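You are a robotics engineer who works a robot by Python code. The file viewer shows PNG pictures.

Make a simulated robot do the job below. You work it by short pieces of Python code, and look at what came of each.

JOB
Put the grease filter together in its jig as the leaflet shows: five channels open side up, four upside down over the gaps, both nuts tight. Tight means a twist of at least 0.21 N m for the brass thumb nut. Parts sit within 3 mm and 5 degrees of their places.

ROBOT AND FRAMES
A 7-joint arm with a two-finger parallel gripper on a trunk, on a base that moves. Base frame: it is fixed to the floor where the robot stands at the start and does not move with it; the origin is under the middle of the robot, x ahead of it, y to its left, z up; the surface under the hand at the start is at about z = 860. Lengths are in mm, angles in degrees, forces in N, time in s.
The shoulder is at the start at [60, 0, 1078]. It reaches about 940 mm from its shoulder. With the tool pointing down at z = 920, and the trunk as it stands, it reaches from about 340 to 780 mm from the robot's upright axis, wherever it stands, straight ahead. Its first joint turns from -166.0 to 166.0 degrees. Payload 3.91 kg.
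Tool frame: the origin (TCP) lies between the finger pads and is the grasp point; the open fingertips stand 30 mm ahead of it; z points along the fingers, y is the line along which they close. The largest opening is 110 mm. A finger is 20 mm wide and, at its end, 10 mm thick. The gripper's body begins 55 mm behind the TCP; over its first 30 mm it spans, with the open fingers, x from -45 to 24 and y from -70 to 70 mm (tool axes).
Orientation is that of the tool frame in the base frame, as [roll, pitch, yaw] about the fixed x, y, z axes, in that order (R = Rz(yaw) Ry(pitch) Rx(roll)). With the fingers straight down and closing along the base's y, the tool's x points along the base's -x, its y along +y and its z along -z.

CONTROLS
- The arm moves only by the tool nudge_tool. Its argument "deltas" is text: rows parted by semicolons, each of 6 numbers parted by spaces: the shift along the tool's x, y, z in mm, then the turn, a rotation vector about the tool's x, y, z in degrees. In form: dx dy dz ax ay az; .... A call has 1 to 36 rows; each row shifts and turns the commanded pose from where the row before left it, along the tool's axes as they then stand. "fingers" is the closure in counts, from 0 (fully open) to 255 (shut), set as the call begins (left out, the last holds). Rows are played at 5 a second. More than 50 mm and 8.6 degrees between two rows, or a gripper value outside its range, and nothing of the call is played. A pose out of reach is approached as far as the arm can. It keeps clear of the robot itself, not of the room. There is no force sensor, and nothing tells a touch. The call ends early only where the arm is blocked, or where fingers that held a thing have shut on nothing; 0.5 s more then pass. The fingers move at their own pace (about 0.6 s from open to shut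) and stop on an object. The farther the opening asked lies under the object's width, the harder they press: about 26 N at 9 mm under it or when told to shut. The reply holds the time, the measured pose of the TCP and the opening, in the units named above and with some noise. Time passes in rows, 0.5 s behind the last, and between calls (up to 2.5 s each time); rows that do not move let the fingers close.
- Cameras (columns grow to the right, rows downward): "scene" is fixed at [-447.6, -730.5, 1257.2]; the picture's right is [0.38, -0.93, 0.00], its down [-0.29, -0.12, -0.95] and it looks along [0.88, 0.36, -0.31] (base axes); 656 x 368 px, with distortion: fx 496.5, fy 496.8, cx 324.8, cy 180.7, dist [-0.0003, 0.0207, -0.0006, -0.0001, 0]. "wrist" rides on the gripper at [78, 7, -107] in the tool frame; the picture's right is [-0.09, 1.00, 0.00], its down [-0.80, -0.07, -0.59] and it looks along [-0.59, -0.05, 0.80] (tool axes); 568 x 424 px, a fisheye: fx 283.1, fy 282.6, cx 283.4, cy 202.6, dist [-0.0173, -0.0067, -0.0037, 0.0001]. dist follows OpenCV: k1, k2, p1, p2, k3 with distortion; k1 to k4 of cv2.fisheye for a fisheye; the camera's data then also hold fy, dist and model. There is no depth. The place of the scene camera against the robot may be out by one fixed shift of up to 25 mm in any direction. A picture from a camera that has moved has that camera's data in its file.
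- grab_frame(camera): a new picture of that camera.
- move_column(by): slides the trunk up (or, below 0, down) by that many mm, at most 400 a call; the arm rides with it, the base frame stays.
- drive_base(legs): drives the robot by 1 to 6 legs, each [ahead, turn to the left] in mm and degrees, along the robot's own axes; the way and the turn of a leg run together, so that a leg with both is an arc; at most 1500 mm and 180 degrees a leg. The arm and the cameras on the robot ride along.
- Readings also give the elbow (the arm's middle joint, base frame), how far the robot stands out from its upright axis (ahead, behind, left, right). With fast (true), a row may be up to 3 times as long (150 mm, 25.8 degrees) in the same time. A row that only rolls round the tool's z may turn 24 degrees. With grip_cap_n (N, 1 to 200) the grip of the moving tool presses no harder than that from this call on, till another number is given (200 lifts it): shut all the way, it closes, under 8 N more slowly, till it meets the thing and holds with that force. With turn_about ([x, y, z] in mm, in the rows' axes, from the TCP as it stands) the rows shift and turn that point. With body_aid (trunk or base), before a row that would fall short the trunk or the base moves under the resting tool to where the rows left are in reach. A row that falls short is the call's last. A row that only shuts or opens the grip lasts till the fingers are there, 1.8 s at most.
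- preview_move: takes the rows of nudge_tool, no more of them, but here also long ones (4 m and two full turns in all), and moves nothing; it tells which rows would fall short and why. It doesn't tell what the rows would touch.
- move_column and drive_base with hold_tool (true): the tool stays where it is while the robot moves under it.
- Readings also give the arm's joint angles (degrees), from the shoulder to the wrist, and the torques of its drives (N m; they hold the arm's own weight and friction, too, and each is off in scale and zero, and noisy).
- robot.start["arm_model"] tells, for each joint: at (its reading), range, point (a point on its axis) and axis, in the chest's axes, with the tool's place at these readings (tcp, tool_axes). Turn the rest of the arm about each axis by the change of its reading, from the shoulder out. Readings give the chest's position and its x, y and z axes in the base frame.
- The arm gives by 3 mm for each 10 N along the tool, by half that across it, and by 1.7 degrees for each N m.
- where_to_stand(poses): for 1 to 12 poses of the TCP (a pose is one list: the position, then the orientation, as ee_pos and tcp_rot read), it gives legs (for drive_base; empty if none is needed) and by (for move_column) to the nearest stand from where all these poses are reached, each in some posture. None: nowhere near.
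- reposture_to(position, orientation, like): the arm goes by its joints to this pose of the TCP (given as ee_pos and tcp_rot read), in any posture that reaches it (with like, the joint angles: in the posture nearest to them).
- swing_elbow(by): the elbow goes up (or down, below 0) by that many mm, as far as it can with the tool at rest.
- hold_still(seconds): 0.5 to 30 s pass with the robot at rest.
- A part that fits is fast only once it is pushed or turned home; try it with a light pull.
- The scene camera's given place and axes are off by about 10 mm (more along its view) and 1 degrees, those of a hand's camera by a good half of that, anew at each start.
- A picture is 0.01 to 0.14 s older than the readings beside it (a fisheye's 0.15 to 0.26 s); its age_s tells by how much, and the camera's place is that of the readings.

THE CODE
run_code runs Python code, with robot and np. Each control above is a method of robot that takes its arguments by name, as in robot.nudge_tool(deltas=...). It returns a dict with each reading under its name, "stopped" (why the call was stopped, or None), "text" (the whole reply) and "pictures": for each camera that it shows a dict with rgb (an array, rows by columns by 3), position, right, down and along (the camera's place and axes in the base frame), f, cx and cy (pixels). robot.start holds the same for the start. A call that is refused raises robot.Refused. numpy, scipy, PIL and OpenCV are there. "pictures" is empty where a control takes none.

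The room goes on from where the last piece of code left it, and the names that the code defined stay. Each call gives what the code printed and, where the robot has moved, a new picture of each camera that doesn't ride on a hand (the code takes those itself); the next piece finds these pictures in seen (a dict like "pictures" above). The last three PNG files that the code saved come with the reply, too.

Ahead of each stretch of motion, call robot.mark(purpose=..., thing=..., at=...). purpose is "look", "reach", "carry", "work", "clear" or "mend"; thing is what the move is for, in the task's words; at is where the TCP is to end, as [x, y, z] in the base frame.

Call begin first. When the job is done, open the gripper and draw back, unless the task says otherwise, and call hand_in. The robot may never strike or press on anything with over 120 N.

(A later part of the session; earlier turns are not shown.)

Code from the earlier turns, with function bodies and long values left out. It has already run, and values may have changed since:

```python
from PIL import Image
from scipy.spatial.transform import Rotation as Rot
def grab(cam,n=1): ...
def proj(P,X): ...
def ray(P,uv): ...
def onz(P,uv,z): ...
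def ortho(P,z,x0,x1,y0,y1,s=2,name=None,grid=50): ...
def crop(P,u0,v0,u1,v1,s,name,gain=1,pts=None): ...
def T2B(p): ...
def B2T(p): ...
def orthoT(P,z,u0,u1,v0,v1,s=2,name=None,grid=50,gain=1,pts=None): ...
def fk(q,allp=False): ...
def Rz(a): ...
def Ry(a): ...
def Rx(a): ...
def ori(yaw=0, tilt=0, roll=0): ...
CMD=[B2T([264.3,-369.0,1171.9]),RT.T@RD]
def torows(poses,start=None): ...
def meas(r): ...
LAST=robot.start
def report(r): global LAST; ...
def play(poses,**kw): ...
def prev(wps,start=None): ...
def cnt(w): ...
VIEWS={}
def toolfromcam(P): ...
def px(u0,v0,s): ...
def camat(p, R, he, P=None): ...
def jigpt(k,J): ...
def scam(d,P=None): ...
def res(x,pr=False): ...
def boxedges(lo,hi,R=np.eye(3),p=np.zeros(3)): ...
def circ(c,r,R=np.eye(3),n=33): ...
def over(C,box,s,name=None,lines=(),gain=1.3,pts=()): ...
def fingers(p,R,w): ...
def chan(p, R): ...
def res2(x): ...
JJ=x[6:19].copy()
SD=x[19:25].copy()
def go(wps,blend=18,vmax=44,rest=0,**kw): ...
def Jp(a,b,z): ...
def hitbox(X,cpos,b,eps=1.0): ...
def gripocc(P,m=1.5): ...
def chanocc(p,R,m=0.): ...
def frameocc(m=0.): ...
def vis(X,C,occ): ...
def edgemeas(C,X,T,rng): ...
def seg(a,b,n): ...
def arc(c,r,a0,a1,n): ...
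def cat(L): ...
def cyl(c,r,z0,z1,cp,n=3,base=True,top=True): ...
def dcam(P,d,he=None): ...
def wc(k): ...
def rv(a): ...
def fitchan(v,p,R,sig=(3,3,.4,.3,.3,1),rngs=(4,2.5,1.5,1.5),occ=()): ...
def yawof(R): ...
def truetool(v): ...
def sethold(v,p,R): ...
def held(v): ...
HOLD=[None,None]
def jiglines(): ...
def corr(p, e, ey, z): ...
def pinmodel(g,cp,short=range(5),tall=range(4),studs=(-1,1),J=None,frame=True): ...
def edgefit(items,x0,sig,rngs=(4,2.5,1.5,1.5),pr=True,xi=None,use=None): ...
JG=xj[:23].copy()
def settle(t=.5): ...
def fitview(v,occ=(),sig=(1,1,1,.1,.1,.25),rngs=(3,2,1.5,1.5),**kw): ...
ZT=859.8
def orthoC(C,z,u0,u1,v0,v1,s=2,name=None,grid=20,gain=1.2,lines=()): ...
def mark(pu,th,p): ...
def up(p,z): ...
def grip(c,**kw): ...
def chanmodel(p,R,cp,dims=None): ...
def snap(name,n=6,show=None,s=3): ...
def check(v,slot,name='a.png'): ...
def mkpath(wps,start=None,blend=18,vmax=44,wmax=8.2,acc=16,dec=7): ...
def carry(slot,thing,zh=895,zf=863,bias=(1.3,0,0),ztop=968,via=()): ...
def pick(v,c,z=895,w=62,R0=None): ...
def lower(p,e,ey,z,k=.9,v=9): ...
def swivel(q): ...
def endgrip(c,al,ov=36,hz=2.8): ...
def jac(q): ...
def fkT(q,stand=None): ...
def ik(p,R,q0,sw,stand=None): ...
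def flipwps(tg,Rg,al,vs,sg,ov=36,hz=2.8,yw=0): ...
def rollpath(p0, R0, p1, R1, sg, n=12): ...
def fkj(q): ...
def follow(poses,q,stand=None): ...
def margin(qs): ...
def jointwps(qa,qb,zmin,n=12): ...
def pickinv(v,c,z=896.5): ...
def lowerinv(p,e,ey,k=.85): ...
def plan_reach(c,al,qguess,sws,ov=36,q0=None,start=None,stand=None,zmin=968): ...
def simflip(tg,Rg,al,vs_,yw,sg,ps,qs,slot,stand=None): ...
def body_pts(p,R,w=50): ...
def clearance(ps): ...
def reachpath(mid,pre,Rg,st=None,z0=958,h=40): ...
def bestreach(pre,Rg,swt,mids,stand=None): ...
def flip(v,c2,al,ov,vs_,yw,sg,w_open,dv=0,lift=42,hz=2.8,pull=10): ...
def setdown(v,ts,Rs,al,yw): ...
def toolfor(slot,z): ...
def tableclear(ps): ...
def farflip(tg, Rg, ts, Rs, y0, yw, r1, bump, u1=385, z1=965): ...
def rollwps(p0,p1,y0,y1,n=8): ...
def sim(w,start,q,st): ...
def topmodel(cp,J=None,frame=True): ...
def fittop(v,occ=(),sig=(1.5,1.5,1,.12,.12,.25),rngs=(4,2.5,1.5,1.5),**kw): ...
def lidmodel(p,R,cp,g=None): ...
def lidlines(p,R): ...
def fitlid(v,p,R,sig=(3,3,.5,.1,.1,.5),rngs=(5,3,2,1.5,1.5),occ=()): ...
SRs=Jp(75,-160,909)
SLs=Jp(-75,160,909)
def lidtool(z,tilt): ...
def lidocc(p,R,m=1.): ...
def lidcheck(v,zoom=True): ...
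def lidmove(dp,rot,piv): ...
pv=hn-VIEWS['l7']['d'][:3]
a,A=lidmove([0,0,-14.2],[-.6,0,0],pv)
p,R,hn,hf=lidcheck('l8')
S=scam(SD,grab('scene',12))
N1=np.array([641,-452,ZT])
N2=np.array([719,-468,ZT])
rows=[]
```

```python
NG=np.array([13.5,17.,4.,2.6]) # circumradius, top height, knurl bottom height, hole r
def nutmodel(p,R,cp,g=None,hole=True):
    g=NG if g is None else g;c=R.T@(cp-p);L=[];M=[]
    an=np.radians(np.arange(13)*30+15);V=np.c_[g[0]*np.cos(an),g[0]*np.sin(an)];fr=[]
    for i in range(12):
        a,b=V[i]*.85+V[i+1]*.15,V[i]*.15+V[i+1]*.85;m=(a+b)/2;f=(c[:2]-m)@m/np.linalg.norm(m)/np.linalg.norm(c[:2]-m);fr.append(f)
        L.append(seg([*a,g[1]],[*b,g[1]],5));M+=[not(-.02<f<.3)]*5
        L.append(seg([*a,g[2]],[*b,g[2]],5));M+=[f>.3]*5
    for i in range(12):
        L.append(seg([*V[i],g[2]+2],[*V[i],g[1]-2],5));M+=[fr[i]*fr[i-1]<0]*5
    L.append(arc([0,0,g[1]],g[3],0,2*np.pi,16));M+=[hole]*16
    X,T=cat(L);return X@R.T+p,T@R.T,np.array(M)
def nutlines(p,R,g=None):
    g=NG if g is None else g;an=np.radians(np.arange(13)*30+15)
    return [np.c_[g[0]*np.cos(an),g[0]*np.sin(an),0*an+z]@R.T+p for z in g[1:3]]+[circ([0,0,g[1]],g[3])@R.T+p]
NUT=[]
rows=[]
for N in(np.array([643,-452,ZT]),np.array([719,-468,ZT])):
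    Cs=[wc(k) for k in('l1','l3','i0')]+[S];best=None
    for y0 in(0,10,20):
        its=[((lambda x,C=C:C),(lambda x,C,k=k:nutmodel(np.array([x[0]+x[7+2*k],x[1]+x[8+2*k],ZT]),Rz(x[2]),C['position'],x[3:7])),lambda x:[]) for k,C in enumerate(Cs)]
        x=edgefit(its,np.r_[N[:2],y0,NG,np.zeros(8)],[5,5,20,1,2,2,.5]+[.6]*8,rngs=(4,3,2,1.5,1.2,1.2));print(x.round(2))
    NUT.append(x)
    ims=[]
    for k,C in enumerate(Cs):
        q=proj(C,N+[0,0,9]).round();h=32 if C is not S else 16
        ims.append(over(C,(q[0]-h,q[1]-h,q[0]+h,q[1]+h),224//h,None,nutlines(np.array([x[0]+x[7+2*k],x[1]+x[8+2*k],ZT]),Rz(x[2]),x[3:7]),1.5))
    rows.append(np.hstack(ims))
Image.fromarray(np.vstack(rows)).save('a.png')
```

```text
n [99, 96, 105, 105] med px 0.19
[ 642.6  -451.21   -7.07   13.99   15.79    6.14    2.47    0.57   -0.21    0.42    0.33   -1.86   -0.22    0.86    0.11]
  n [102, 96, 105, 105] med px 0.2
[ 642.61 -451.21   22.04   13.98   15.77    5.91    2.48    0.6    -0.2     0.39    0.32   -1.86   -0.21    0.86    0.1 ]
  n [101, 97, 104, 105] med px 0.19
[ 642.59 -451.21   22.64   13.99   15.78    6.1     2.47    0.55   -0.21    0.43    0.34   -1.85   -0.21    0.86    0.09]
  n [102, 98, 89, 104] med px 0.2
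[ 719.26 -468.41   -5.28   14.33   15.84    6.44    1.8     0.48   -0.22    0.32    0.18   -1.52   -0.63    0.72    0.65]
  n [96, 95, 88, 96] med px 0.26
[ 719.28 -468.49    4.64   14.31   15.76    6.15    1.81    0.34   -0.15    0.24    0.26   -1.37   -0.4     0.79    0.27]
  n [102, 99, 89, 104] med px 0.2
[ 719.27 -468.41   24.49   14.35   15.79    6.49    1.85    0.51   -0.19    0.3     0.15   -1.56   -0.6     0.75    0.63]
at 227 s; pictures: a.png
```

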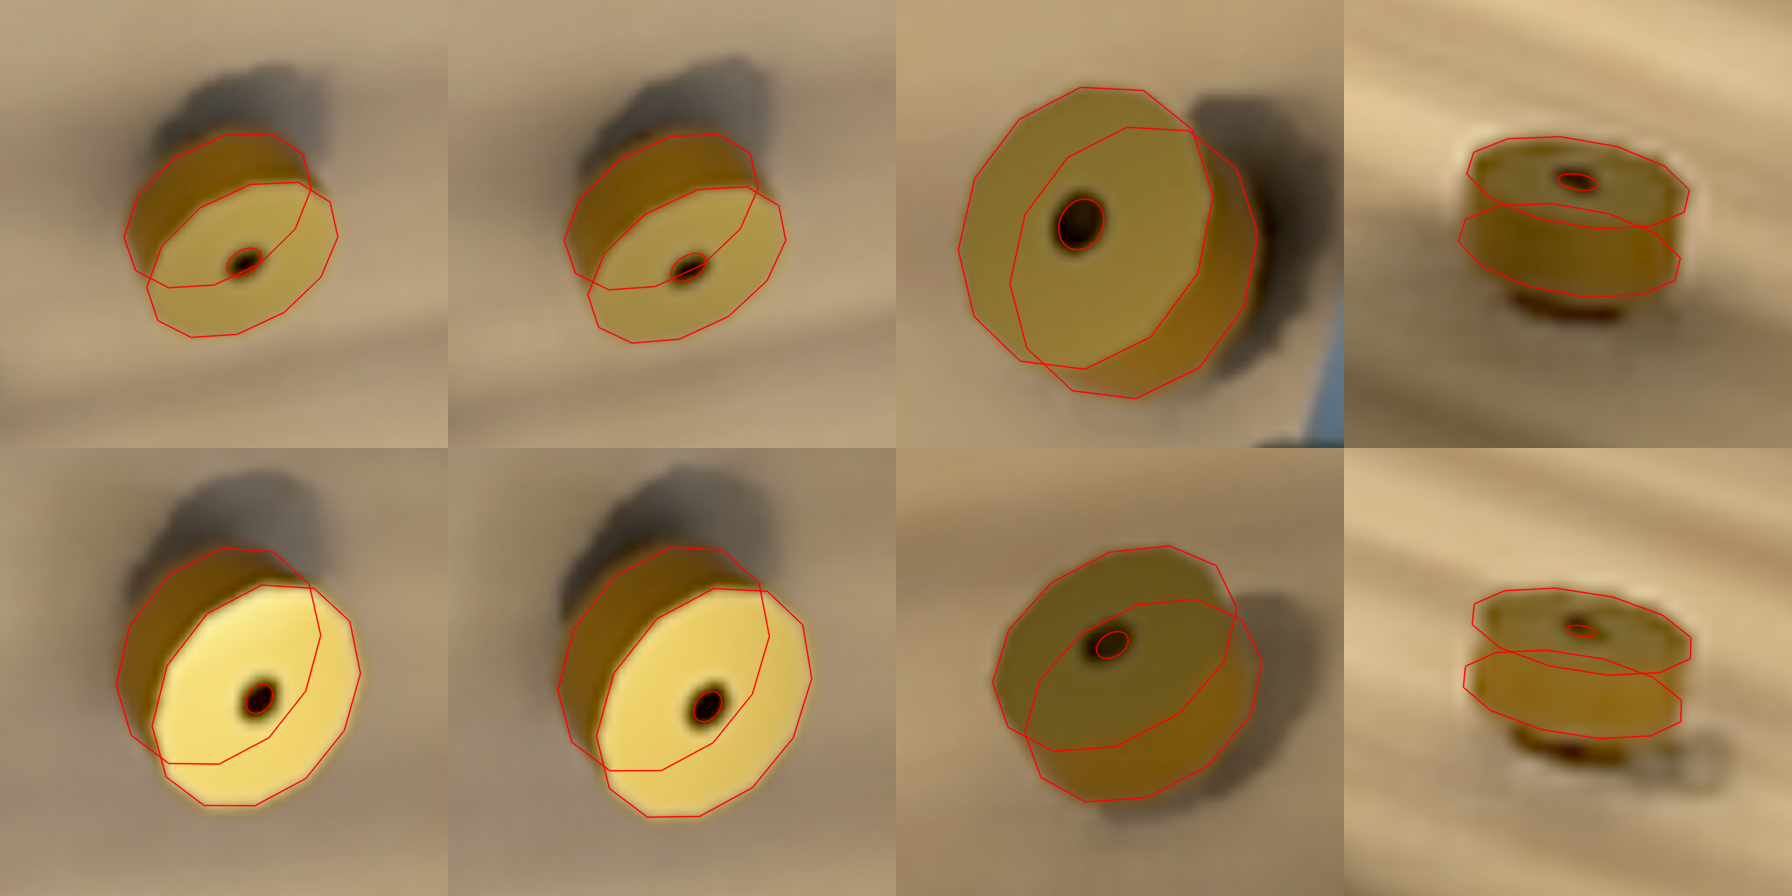

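```python
NG=np.array([14,15.9,5.,2.5])
N1=np.array([642.6,-451.2,ZT]);N2=np.array([719.3,-468.4,ZT])
q0=LAST['joint angles'];print(yawof(CMD[1]))
w=[(up(CMD[0],975),ori(-180))]+rollwps(up(CMD[0],985),up(N1,965),-180,-37)+[(up(N1,925),ori(-37))]
ps=mkpath(w,blend=12);Q=follow(ps,q0);print(len(ps),Q[-1].round(),margin(Q))
for Y in(90,110,120,130):
    w2=[(up(N1,894),ori(-37))];ps2=mkpath(w2,start=ps[-1]);ps2+=mkpath([(up(N1,940),ori(-30))]+rollwps(up(N1,965),up(SRs,975),-30,Y),start=ps2[-1]);Q2=follow(ps2,Q[-1]);print(Y,Q2[-1].round(),swivel(Q2[-1]))
    Q3=follow([(up(SRs,930),ori(Y-a)) for a in np.arange(0,331,15)],Q2[-1]);print('   ',Q3[-1].round(),swivel(Q3[-1]))
print(np.array([p for p,R in ps]).round())
```

```text
-0.9866513648905362
23 [-42.  51. -18.  74.  16.  57.  -1.] [ 94.  67.  93.  38. 121.  54.  55.]
90 [ -25.   33.   11.   97.   -8.   50. -110.] 6.245061774727041
    [-75.  57. -64.  99.  57.  63. 172.] -48.846609694272715
110 [ -22.   34.   16.   97.  -12.   51. -127.] 9.016011445162569
    [-74.  54. -61.  99.  54.  61. 154.] -45.56173664466611
120 [ -20.   34.   19.   97.  -13.   51. -136.] 10.427055244827908
    [-73.  53. -59.  99.  53.  60. 145.] -43.88312795712862
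130 [ -18.   34.   21.   97.  -15.   51. -145.] 11.858968903911942
    [-72.  52. -58.  99.  51.  59. 136.] -42.18410125507038
[[ 510. -392.  938.]
 [ 510. -392.  964.]
 [ 517. -395.  978.]
 [ 524. -398.  981.]
 [ 532. -402.  982.]
 [ 539. -405.  981.]
 [ 547. -408.  979.]
 [ 554. -412.  978.]
 [ 562. -415.  977.]
 [ 569. -418.  976.]
 [ 577. -422.  975.]
 [ 584. -425.  974.]
 [ 592. -428.  973.]
 [ 599. -432.  972.]
 [ 607. -435.  970.]
 [ 614. -439.  969.]
 [ 622. -442.  968.]
 [ 629. -445.  967.]
 [ 637. -449.  966.]
 [ 642. -451.  959.]
 [ 643. -451.  940.]
 [ 643. -451.  929.]
 [ 643. -451.  925.]]
at 227 s; pictures: none, as the robot has not moved
```

```python
mark('clear','top frame',up(CMD[0],975))
play([(CMD[0]+[0,0,3],CMD[1])]*2,fingers=cnt(42))
assert LAST['width']>30
mark('reach','first brass thumb nut',up(N1,894))
go([(up(CMD[0],975),ori(-180))]+rollwps(up(CMD[0],985),up(N1,965),-180,-37)+[(up(N1,922),ori(-37))],blend=12)
settle();snap('n0',n=10)
def fitnut(v,p,R,sig=(3,3,.01,.01,.01,10),rngs=(5,3,2,1.5,1.2),C=None,occ=None,hole=True):
    C=C or wc(v);O=gripocc(VIEWS[v]) if occ is None else occ;p=np.array(p,float)
    def f(x): D=rv(x[3:]);c=p+R@[0,0,10];return c+x[:3]+D@(p-c),D@R
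    x=edgefit([(lambda x:C,lambda x,C:nutmodel(*f(x),C['position'],hole=hole),lambda x:O)],np.zeros(6),sig,rngs=rngs);p,R=f(x)
    print('  nut',p.round(2),Rot.from_matrix(R).as_euler('xyz',degrees=True).round(2),'x',x.round(2));return p,R
np1,nR1=fitnut('n0',N1,Rz(-7));P=VIEWS['n0']
over(wc('n0'),(130,60,440,310),5,'a.png',nutlines(np1,nR1)+fingers(P['tp'],P['tR'],P['w']),1.3);
```

```text
t 227.2 stop None pos [ 508.1 -391.4  928.3] err [-1.9  0.5 -1.6] rot err [-0.32 -0.29  0.19] w 41.9 
   q [-67.9, 42.5, -50.4, 109.3, 44.1, 50.0, 114.8] tau [0.34, -15.49, -3.6, -3.32, -0.01, 0.13, 0.04]
t 232.1 stop None pos [ 643.8 -449.2  921.8] err [ 1.2  2.  -0.2] rot err [-0.08  0.06 -0.1 ] w 41.9 
   q [-42.2, 51.2, -17.5, 74.4, 16.1, 56.6, -1.0] tau [0.1, -21.46, -1.53, -4.47, -0.04, -0.02, 0.06]
t 232.6 stop None pos [ 643.6 -449.1  922.1] err [1.  2.1 0.1] rot err [-0.14 -0.02 -0.1 ] w 41.9 
   q [-42.2, 51.2, -17.5, 74.5, 16.1, 56.6, -1.0] tau [-0.13, -21.11, -1.5, -4.63, -0.1, 0.04, 0.08]
n0 cam-cmd [-0.28  1.67  1.02] [-0.14 -0.09 -0.11]
  n [97] med px 0.28
  nut [ 642.89 -452.35  859.8 ] [ 0.    0.   -8.42] x [ 0.29 -1.15 -0.    0.    0.   -1.42]
at 233 s; pictures: scene, a.png
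```

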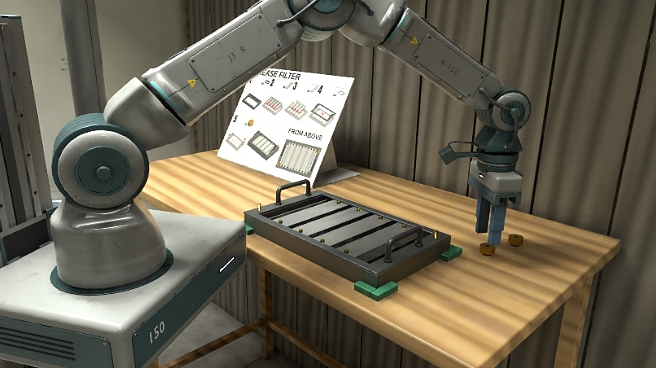

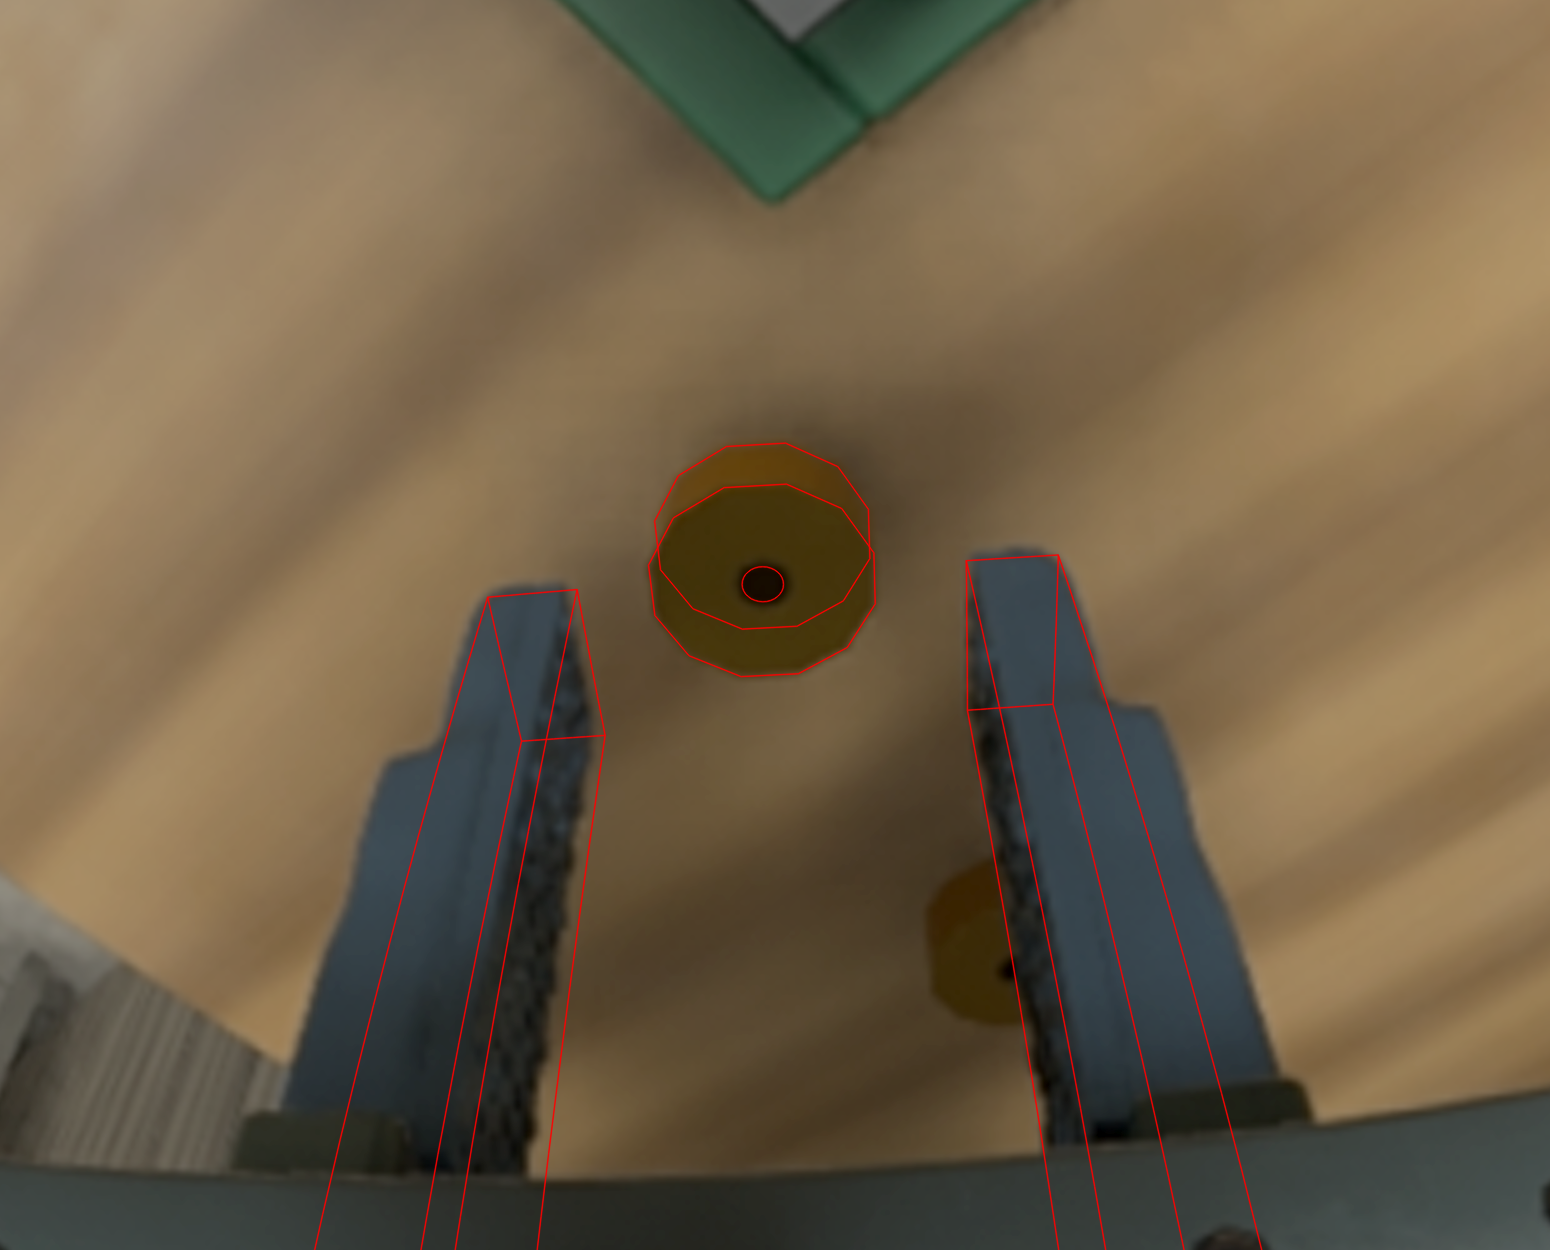

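```python
go([(np.array([643.6,-453.6,894.5]),ori(-38.2),9)])
grip(255);settle();snap('n1',n=10);P=VIEWS['n1']
np1,nR1=fitnut('n1',np1,nR1,sig=(3,3,.5,.01,.01,10))
print('in tool',(P['tR'].T@(np1-P['tp'])).round(2))
over(wc('n1'),(130,60,440,310),5,'a.png',nutlines(np1,nR1)+fingers(P['tp'],P['tR'],P['w']),1.3);
```

```text
t 233.7 stop None pos [ 642.6 -453.1  894.4] err [-1.   0.5 -0.1] rot err [-0.22  0.04  0.3 ] w 41.9 
   q [-41.7, 53.6, -17.0, 74.3, 16.6, 54.3, -0.7] tau [0.09, -21.87, -1.26, -4.42, -0.05, -0.02, 0.03]
t 234.3 stop None pos [ 642.2 -451.7  895. ] err [-1.5  2.   0.5] rot err [-0.2 -0.1 -0. ] w 27.3 
   q [-41.7, 53.6, -17.0, 74.2, 16.7, 54.5, -0.3] tau [0.44, -21.13, -1.3, -4.61, -0.18, 0.1, 0.04]
t 234.8 stop None pos [ 642.1 -451.7  895. ] err [-1.5  1.9  0.5] rot err [-0.2 -0.1 -0. ] w 27.3 
   q [-41.7, 53.6, -17.0, 74.2, 16.7, 54.4, -0.4] tau [-0.15, -21.0, -1.56, -4.36, -0.12, 0.03, 0.08]
n1 cam-cmd [0.38 2.12 0.81] [-0.19 -0.04  0.03]
  n [74] med px 0.21
  nut [ 642.49 -452.38  858.24] [ 0.    0.   -6.31] x [-0.39 -0.03 -1.56  0.    0.    2.11]
in tool [ 0.57 -0.49 36.7 ]
at 235 s; pictures: scene, a.png
```

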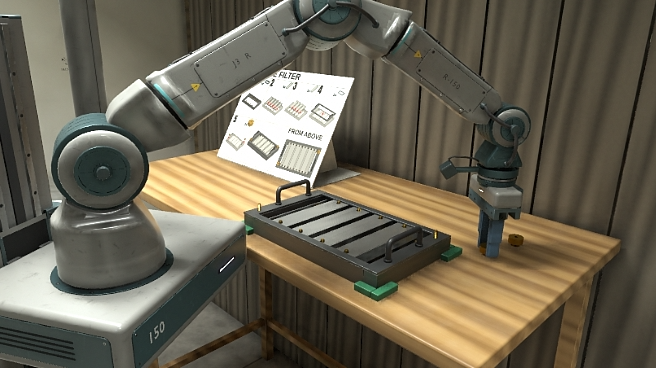

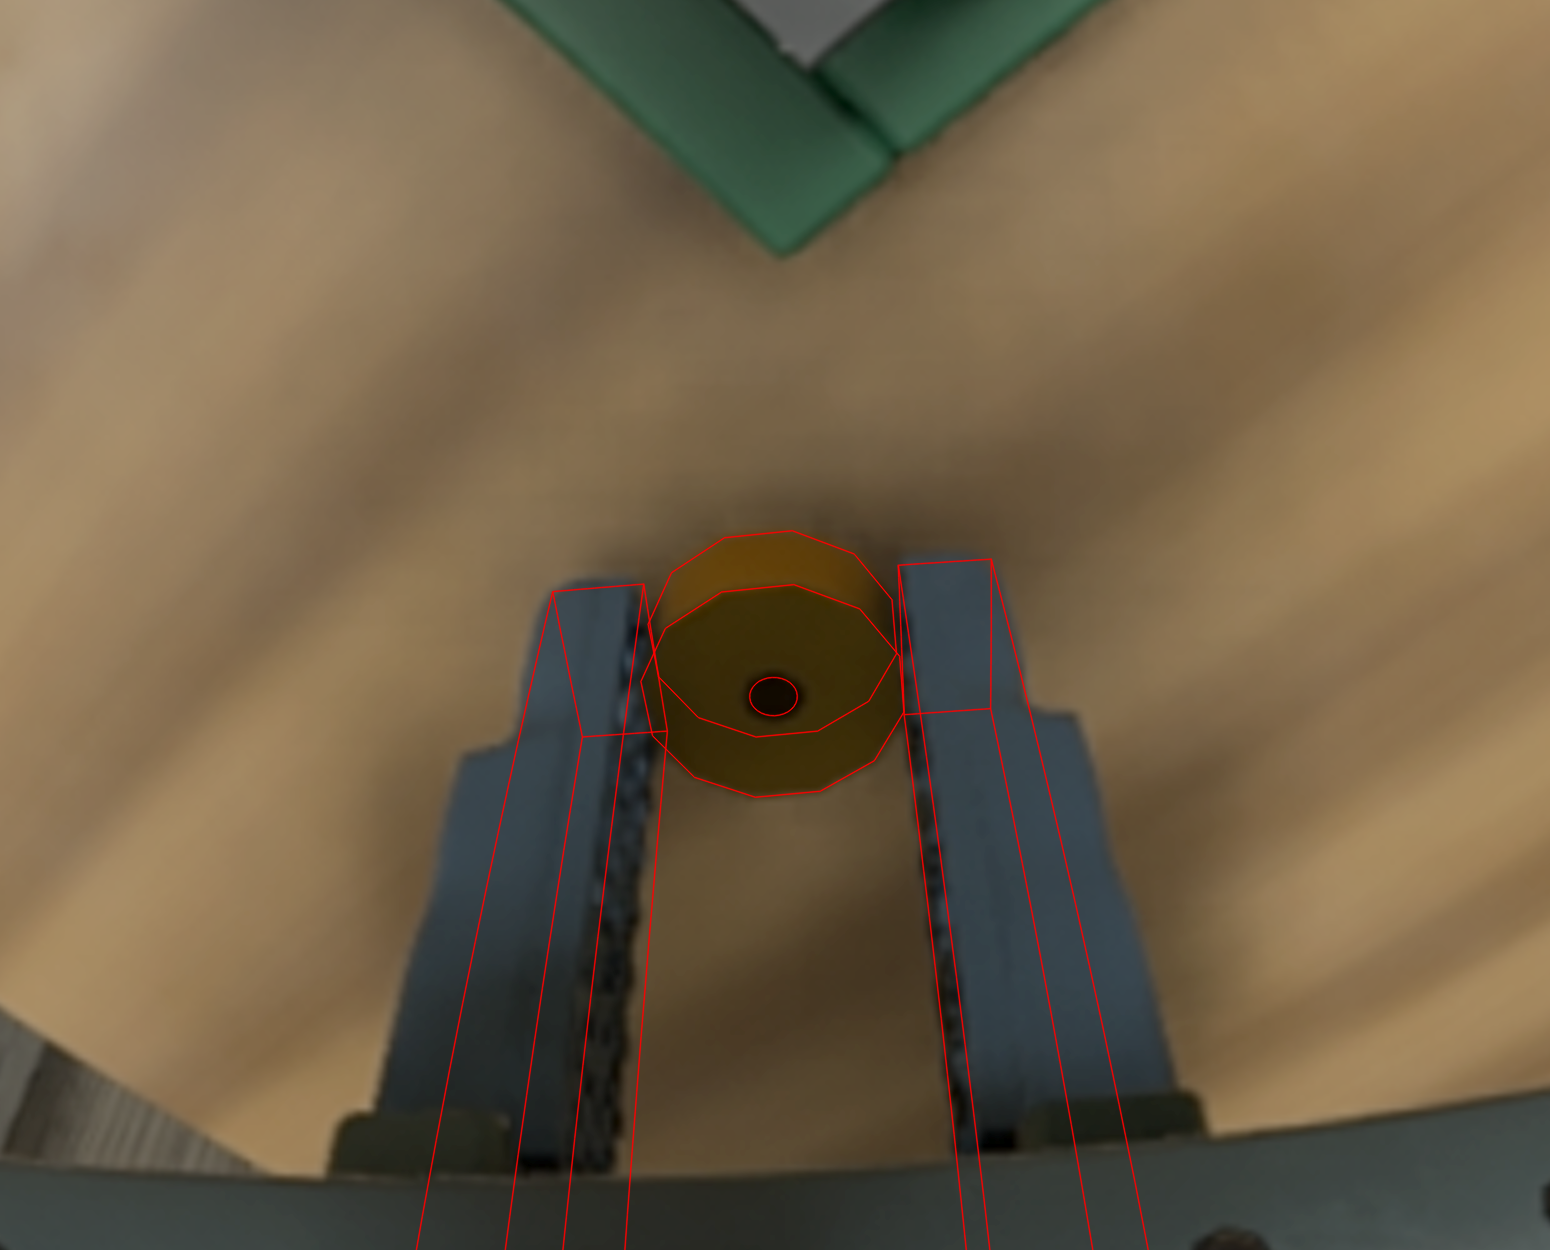

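```python
np1,nR1=fitnut('n1',up(np1,ZT),nR1,sig=(3,3,.01,.01,.01,10));sethold('n1',np1,nR1);print(HOLD[0])
mark('carry','first brass thumb nut',up(SRs,940))
Y=135;ST=SRs+[.8,-.6,0]
go([(up(CMD[0],940),ori(-30))]+rollwps(up(CMD[0],965),up(ST,972),-30,Y)+[(up(ST,964),ori(Y))],blend=10)
settle();snap('n2',n=12);P=VIEWS['n2']
LP,LR=Jp(0,0,891.5),Rz(JJ[2])
def nutocc(p,R): return [((-14,-14,0),(14,14,16),R,p)]
fittop('n2',lidocc(LP,LR)+nutocc(*held('n2')),sig=(2,2,1,.15,.15,.3))
p,R=fitnut('n2',*held('n2'),sig=(1,1,.01,.01,.01,3),rngs=(2,1.5,1.2));print(p-SRs)
L=nutlines(p,R)+[circ(s,2.) for s in(SRs,SLs)]+[circ(up(s,893.5),3) for s in(SRs,SLs)]+lidlines(LP,LR)+[circ(Jp(80*s,(i-1.5)*58,JG[15]),2.4) for s in(-1,1) for i in range(4)]
over(wc('n2'),(130,60,440,310),5,'a.png',L,1.3);
S=scam(SD,grab('scene',16));q=proj(S,SRs+[0,0,10]).round();b=(q[0]-22,q[1]-22,q[0]+22,q[1]+22)
Image.fromarray(np.hstack([over(S,b,18,None,[],1.5),over(S,b,18,None,L,1.5)])).save('b.png')
```

```text
n [74] med px 0.32
  nut [ 641.82 -451.72  859.8 ] [ 0.    0.   -5.55] x [-0.67  0.65 -0.    0.    0.    0.75]
[ 1.4971713  -0.39742455 35.13551515]
t 240.2 stop None pos [ 564.3 -391.6  963.7] err [-0.2 -0.1 -0.3] rot err [-0.07 -0.07 -0.2 ] w 27.3 
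   q [-17.4, 35.7, 22.5, 97.8, -17.1, 49.9, -147.7] tau [-0.43, -17.02, 1.79, -4.68, -0.18, 0.0, 0.13]
t 240.7 stop None pos [ 564.3 -391.7  964. ] err [-0.1 -0.2  0. ] rot err [-0.07 -0.07 -0.2 ] w 27.3 
   q [-17.4, 35.6, 22.5, 97.8, -17.1, 49.9, -147.7] tau [-0.06, -17.62, 2.13, -4.43, -0.11, 0.02, 0.09]
n2 cam-cmd [-0.11  0.6  -0.1 ] [-0.13 -0.07 -0.31]
  n [8] med px 0.18
  view corr [-1.88  0.74  1.69  0.09  0.01  0.14]
  n [65] med px 0.27
  nut [ 563.85 -391.18  930.52] [  0.09   0.09 165.86] x [ 0.    0.19 -0.    0.    0.   -1.75]
[ 0.20447783 -0.28934137 21.52301307]
at 241 s; pictures: scene, a.png, b.png
```

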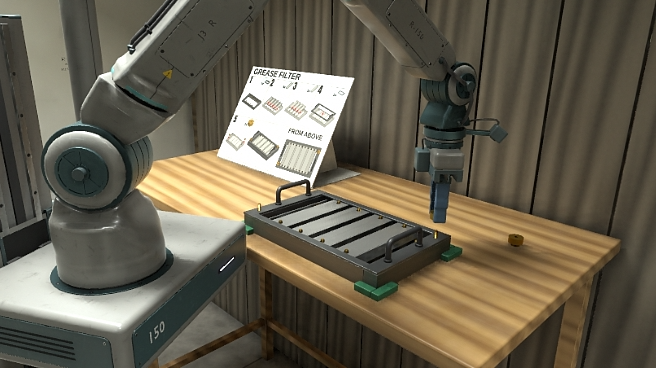

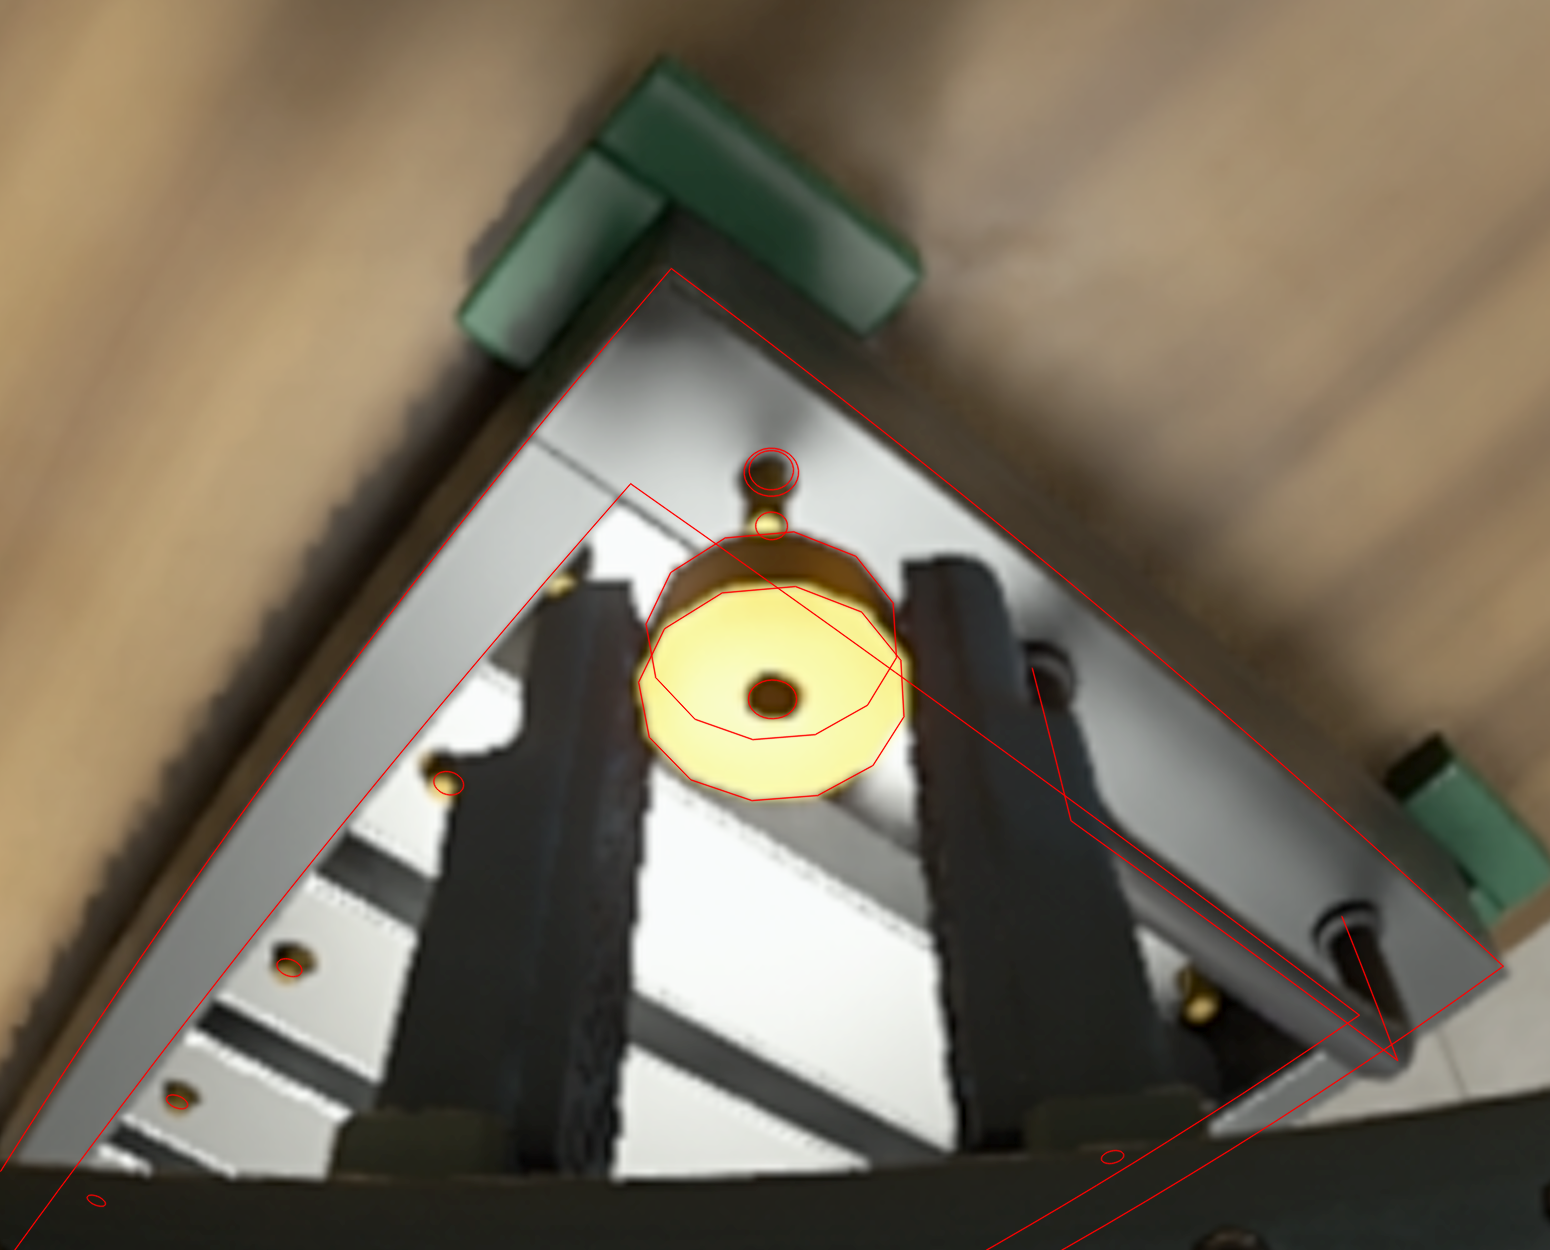

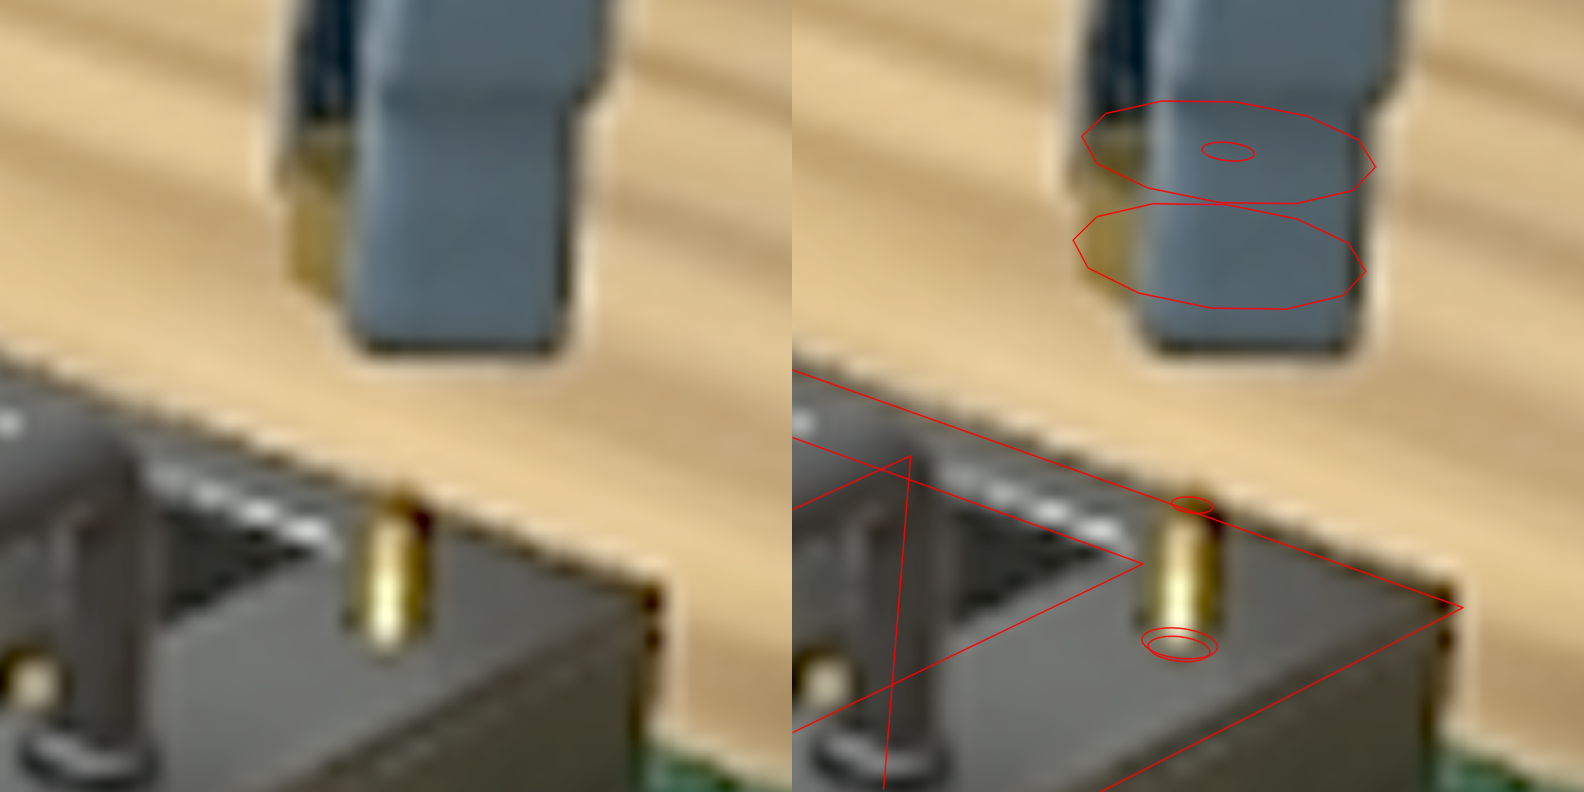

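```python
P=VIEWS['n2'];P['d'][:3]+=[-.46,-.46,0];P['d'][3:]=0
# anchor this view on the stud itself, then note the lid's edges as a reference for the lower views
def fitstud(v,s,d0):
    P=VIEWS[v];O=gripocc(P)+nutocc(*held(v))
    def m(x,C):
        cp=C['position'];a=np.arctan2(cp[1]-s[1],cp[0]-s[0])
        return cat(cyl(s,3,896,907,cp,8,False,False)+[arc(up(s,893.8),3.7,a-1.5,a+1.5,16)])
    x=edgefit([(lambda x:dcam(P,np.r_[x,0,0,0]),m,lambda x:O)],d0,[2,2,.01],rngs=(3,2,1.5,1.2));P['d']=np.r_[x,0,0,0];print('  view corr',x.round(2))
def cornermodel(g,cp,s): # lid corner near stud s: outer and inner edges, offsets g
    z=893.8;L=[seg(Jp(s*(103.5+g[0]),-s*170,z),Jp(s*(103.5+g[0]),-s*60,z),40),seg(Jp(s*100,-s*(174+g[1]),z),Jp(0,-s*(174+g[1]),z),40),
      seg(Jp(s*(88.6+g[2]),-s*143,z),Jp(s*(88.6+g[2]),-s*60,z),40),seg(Jp(s*85,-s*(146.5+g[3]),z),Jp(0,-s*(146.5+g[3]),z),40)]
    return cat(L)
def refcorner(v,s):
    P=VIEWS[v];O=gripocc(P)+nutocc(*held(v));C=wc(v);g=edgefit([(lambda x:C,lambda x,C:cornermodel(x,C['position'],s),lambda x:O)],np.zeros(4),[2]*4,rngs=(3,2,1.5,1.2));print('  g',g.round(2));return g
def fitcorner(v,s,g,d0):
    P=VIEWS[v];O=gripocc(P)+nutocc(*held(v))
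    x=edgefit([(lambda x:dcam(P,np.r_[x,0,0,0]),lambda x,C:cornermodel(g,C['position'],s),lambda x:O)],d0,[2,2,.3],rngs=(2.5,2,1.5,1.2));P['d']=np.r_[x,0,0,0];print('  view corr',x.round(2))
def nutshow(v,s,p,R):
    L=nutlines(p,R)+[circ(s,2.),circ(up(s,893.8),3.7)]+lidlines(LP,LR)[:8]
    Image.fromarray(np.hstack([over(wc(v),(190,70,380,260),4.5,None,l,1.3) for l in([],L)])).save('a.png')
    S=scam(SD,grab('scene',16));VIEWS[v]['S']=S;q=proj(S,s+[0,0,2]).round();b=(q[0]-22,q[1]-22,q[0]+22,q[1]+22)
    Image.fromarray(np.hstack([over(S,b,18,None,[],1.5),over(S,b,18,None,L,1.5)])).save('b.png')
fitstud('n2',SRs,[-1.5,.3,.5]);CG=refcorner('n2',1);print((held('n2')[0]-SRs).round(2))
```

```text
n [17] med px 0.09
  view corr [-1.57 -0.21  0.5 ]
  n [106] med px 0.17
  g [ 0.51  0.15 -0.33 -0.43]
[ 0.52 -1.49 20.33]
at 241 s; pictures: none, as the robot has not moved
```

```python
VIEWS['n2']['d'][:3]=[-2.16,.36,1.];CG=refcorner('n2',1);print((held('n2')[0]-SRs).round(2))
go([(up(CMD[0],947)+[.07,.9,0],CMD[1],7)]);settle();snap('n3',n=12)
fitcorner('n3',1,CG,VIEWS['n2']['d'][:3]);p,R=held('n3');print((p-SRs).round(2));nutshow('n3',SRs,p,R)
```

```text
n [101] med px 0.16
  g [-0.17 -0.57 -1.16 -1.23]
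[-0.07 -0.92 20.83]
t 241.7 stop None pos [ 563.4 -391.7  946.6] err [-1.1 -1.2 -0.4] rot err [-0.14 -0.   -0.2 ] w 27.3 
   q [-17.6, 37.1, 22.1, 98.4, -17.9, 47.9, -147.2] tau [0.26, -17.02, 2.01, -4.16, -0.17, -0.08, 0.05]
t 242.2 stop None pos [ 563.3 -391.9  946.7] err [-1.2 -1.3 -0.3] rot err [-0.07 -0.07 -0.2 ] w 27.3 
   q [-17.6, 37.1, 22.1, 98.4, -17.9, 47.9, -147.2] tau [-0.31, -17.66, 2.01, -4.57, -0.12, 0.04, 0.06]
n3 cam-cmd [-0.93 -1.03  0.42] [-0.07 -0.13 -0.23]
  n [75] med px 0.19
  view corr [-2.25 -1.    1.  ]
[-0.7  -2.28  3.9 ]
at 242 s; pictures: scene, a.png, b.png
```

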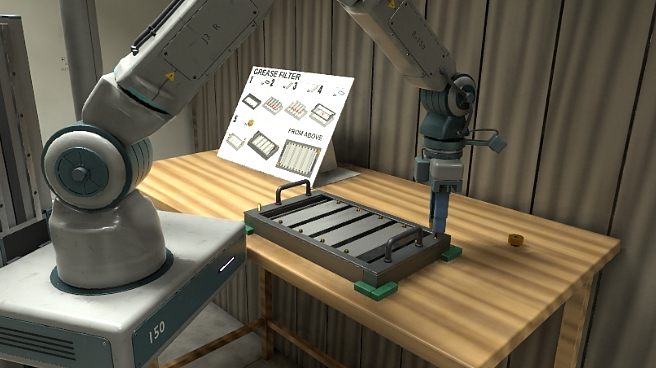

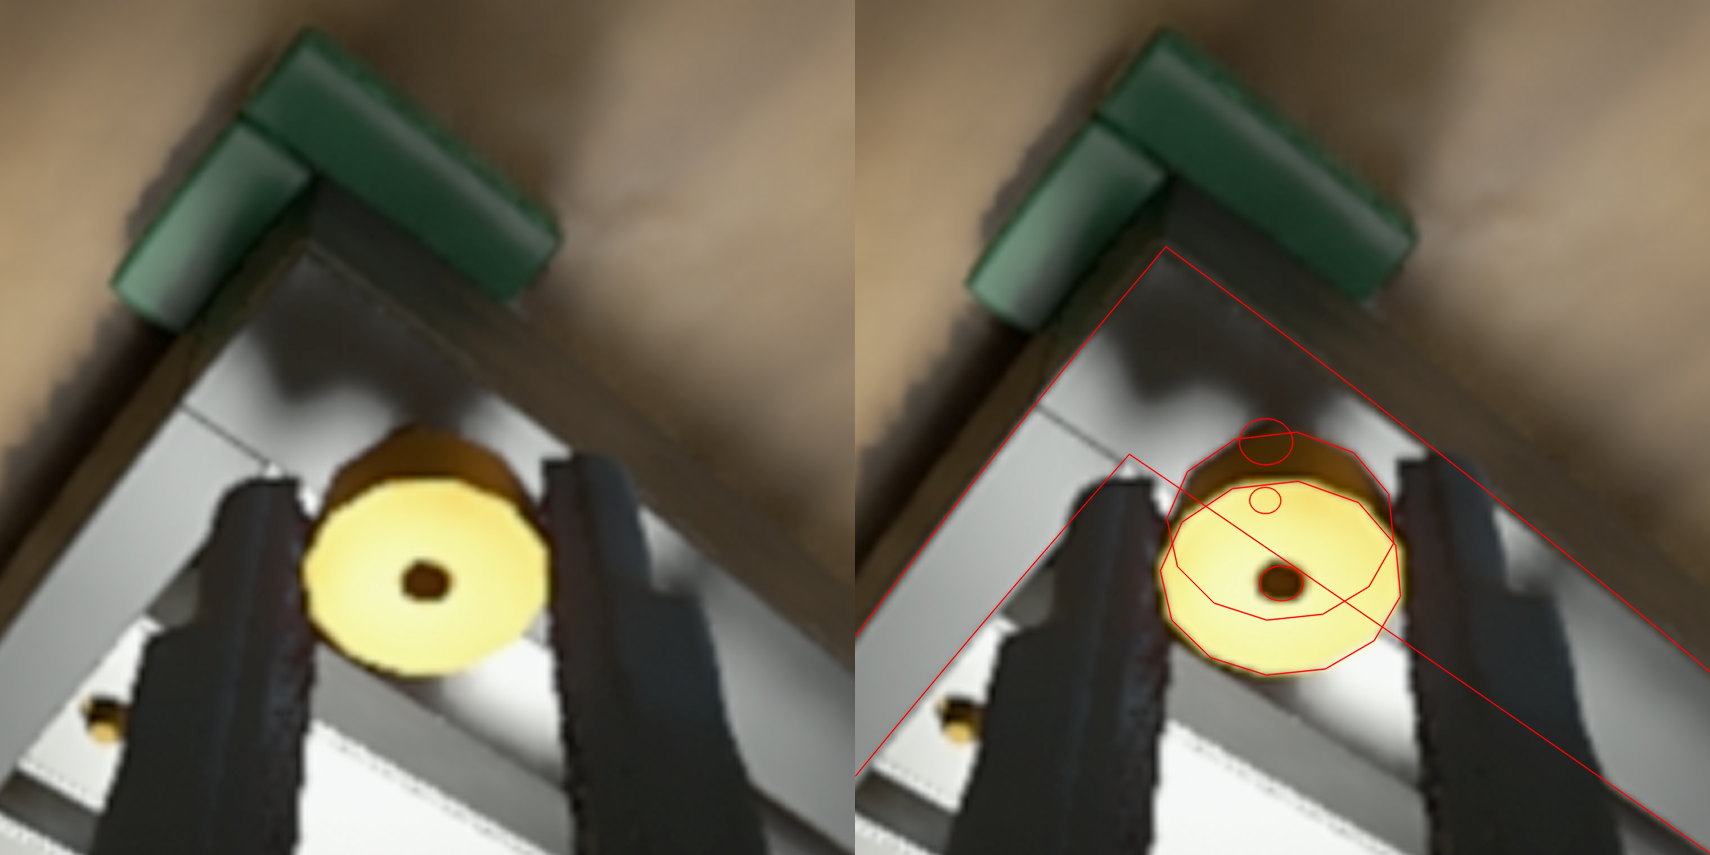

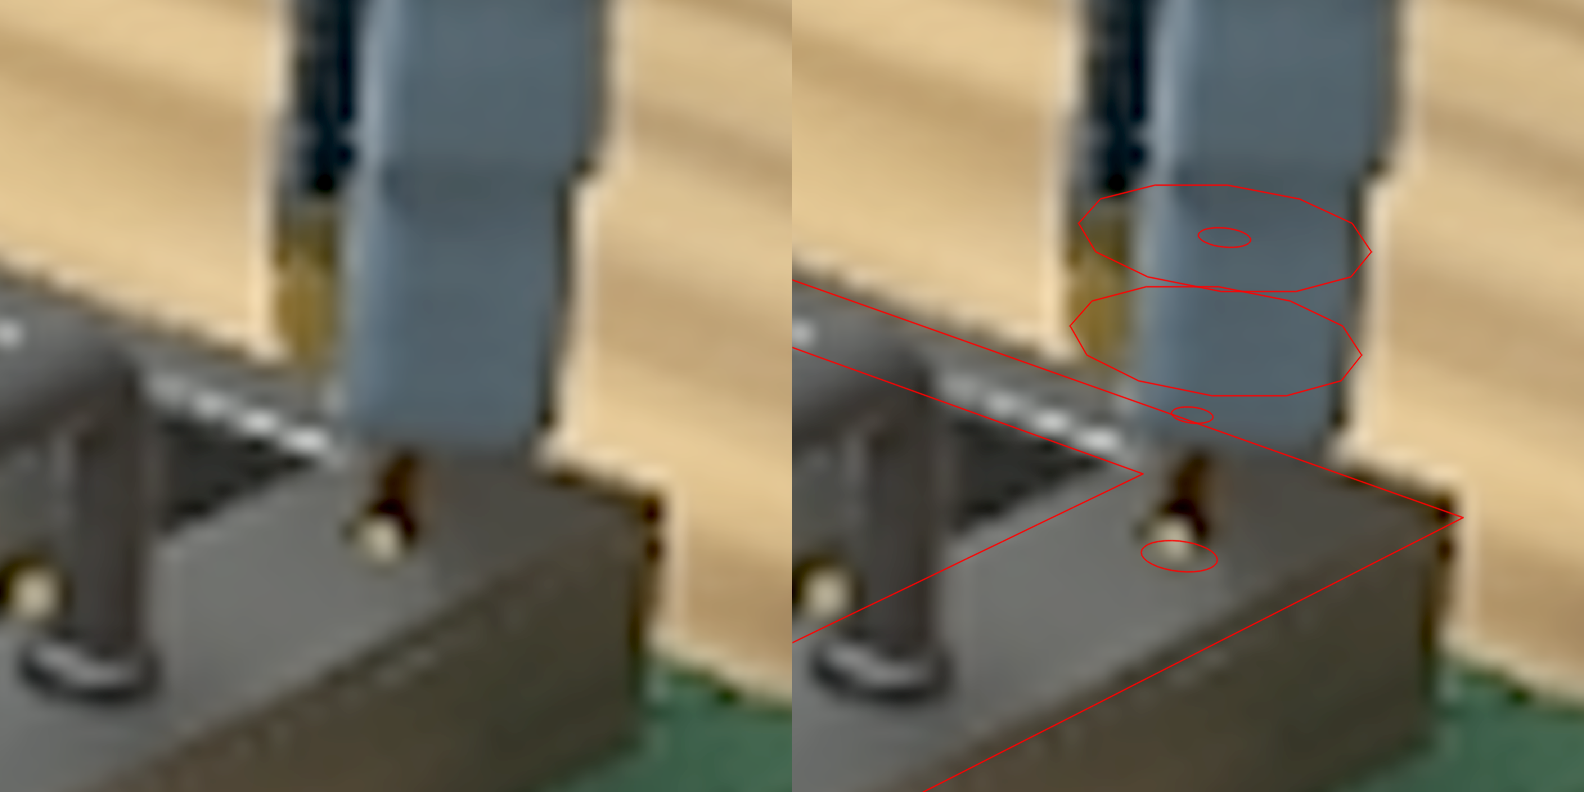

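```python
go([(CMD[0]+[.7,1.9,-2],CMD[1],2)]);settle();snap('n4',n=12)
fitcorner('n4',1,CG,VIEWS['n2']['d'][:3]);p,R=held('n4');print((p-SRs).round(2));nutshow('n4',SRs,p,R)
```

```text
t 242.8 stop None pos [ 565.2 -389.9  945.5] err [-0.  -1.2  0.5] rot err [-0.14 -0.14 -0.2 ] w 27.3 
   q [-17.9, 37.1, 22.0, 98.7, -18.0, 47.5, -146.8] tau [-0.94, -16.49, 1.96, -2.96, -0.02, 0.23, 0.1]
t 243.3 stop None pos [ 565.2 -389.9  945.4] err [-0.  -1.2  0.4] rot err [-0.21 -0.21 -0.2 ] w 27.3 
   q [-17.9, 37.1, 22.0, 98.7, -18.0, 47.4, -146.8] tau [-0.4, -16.17, 2.03, -2.94, 0.08, 0.48, 0.07]
n4 cam-cmd [-0.3  -1.12  1.23] [-0.19 -0.2  -0.23]
  n [80] med px 0.19
  view corr [-2.8  -0.43  1.03]
[0.09 0.14 2.44]
at 243 s; pictures: scene, a.png, b.png
```

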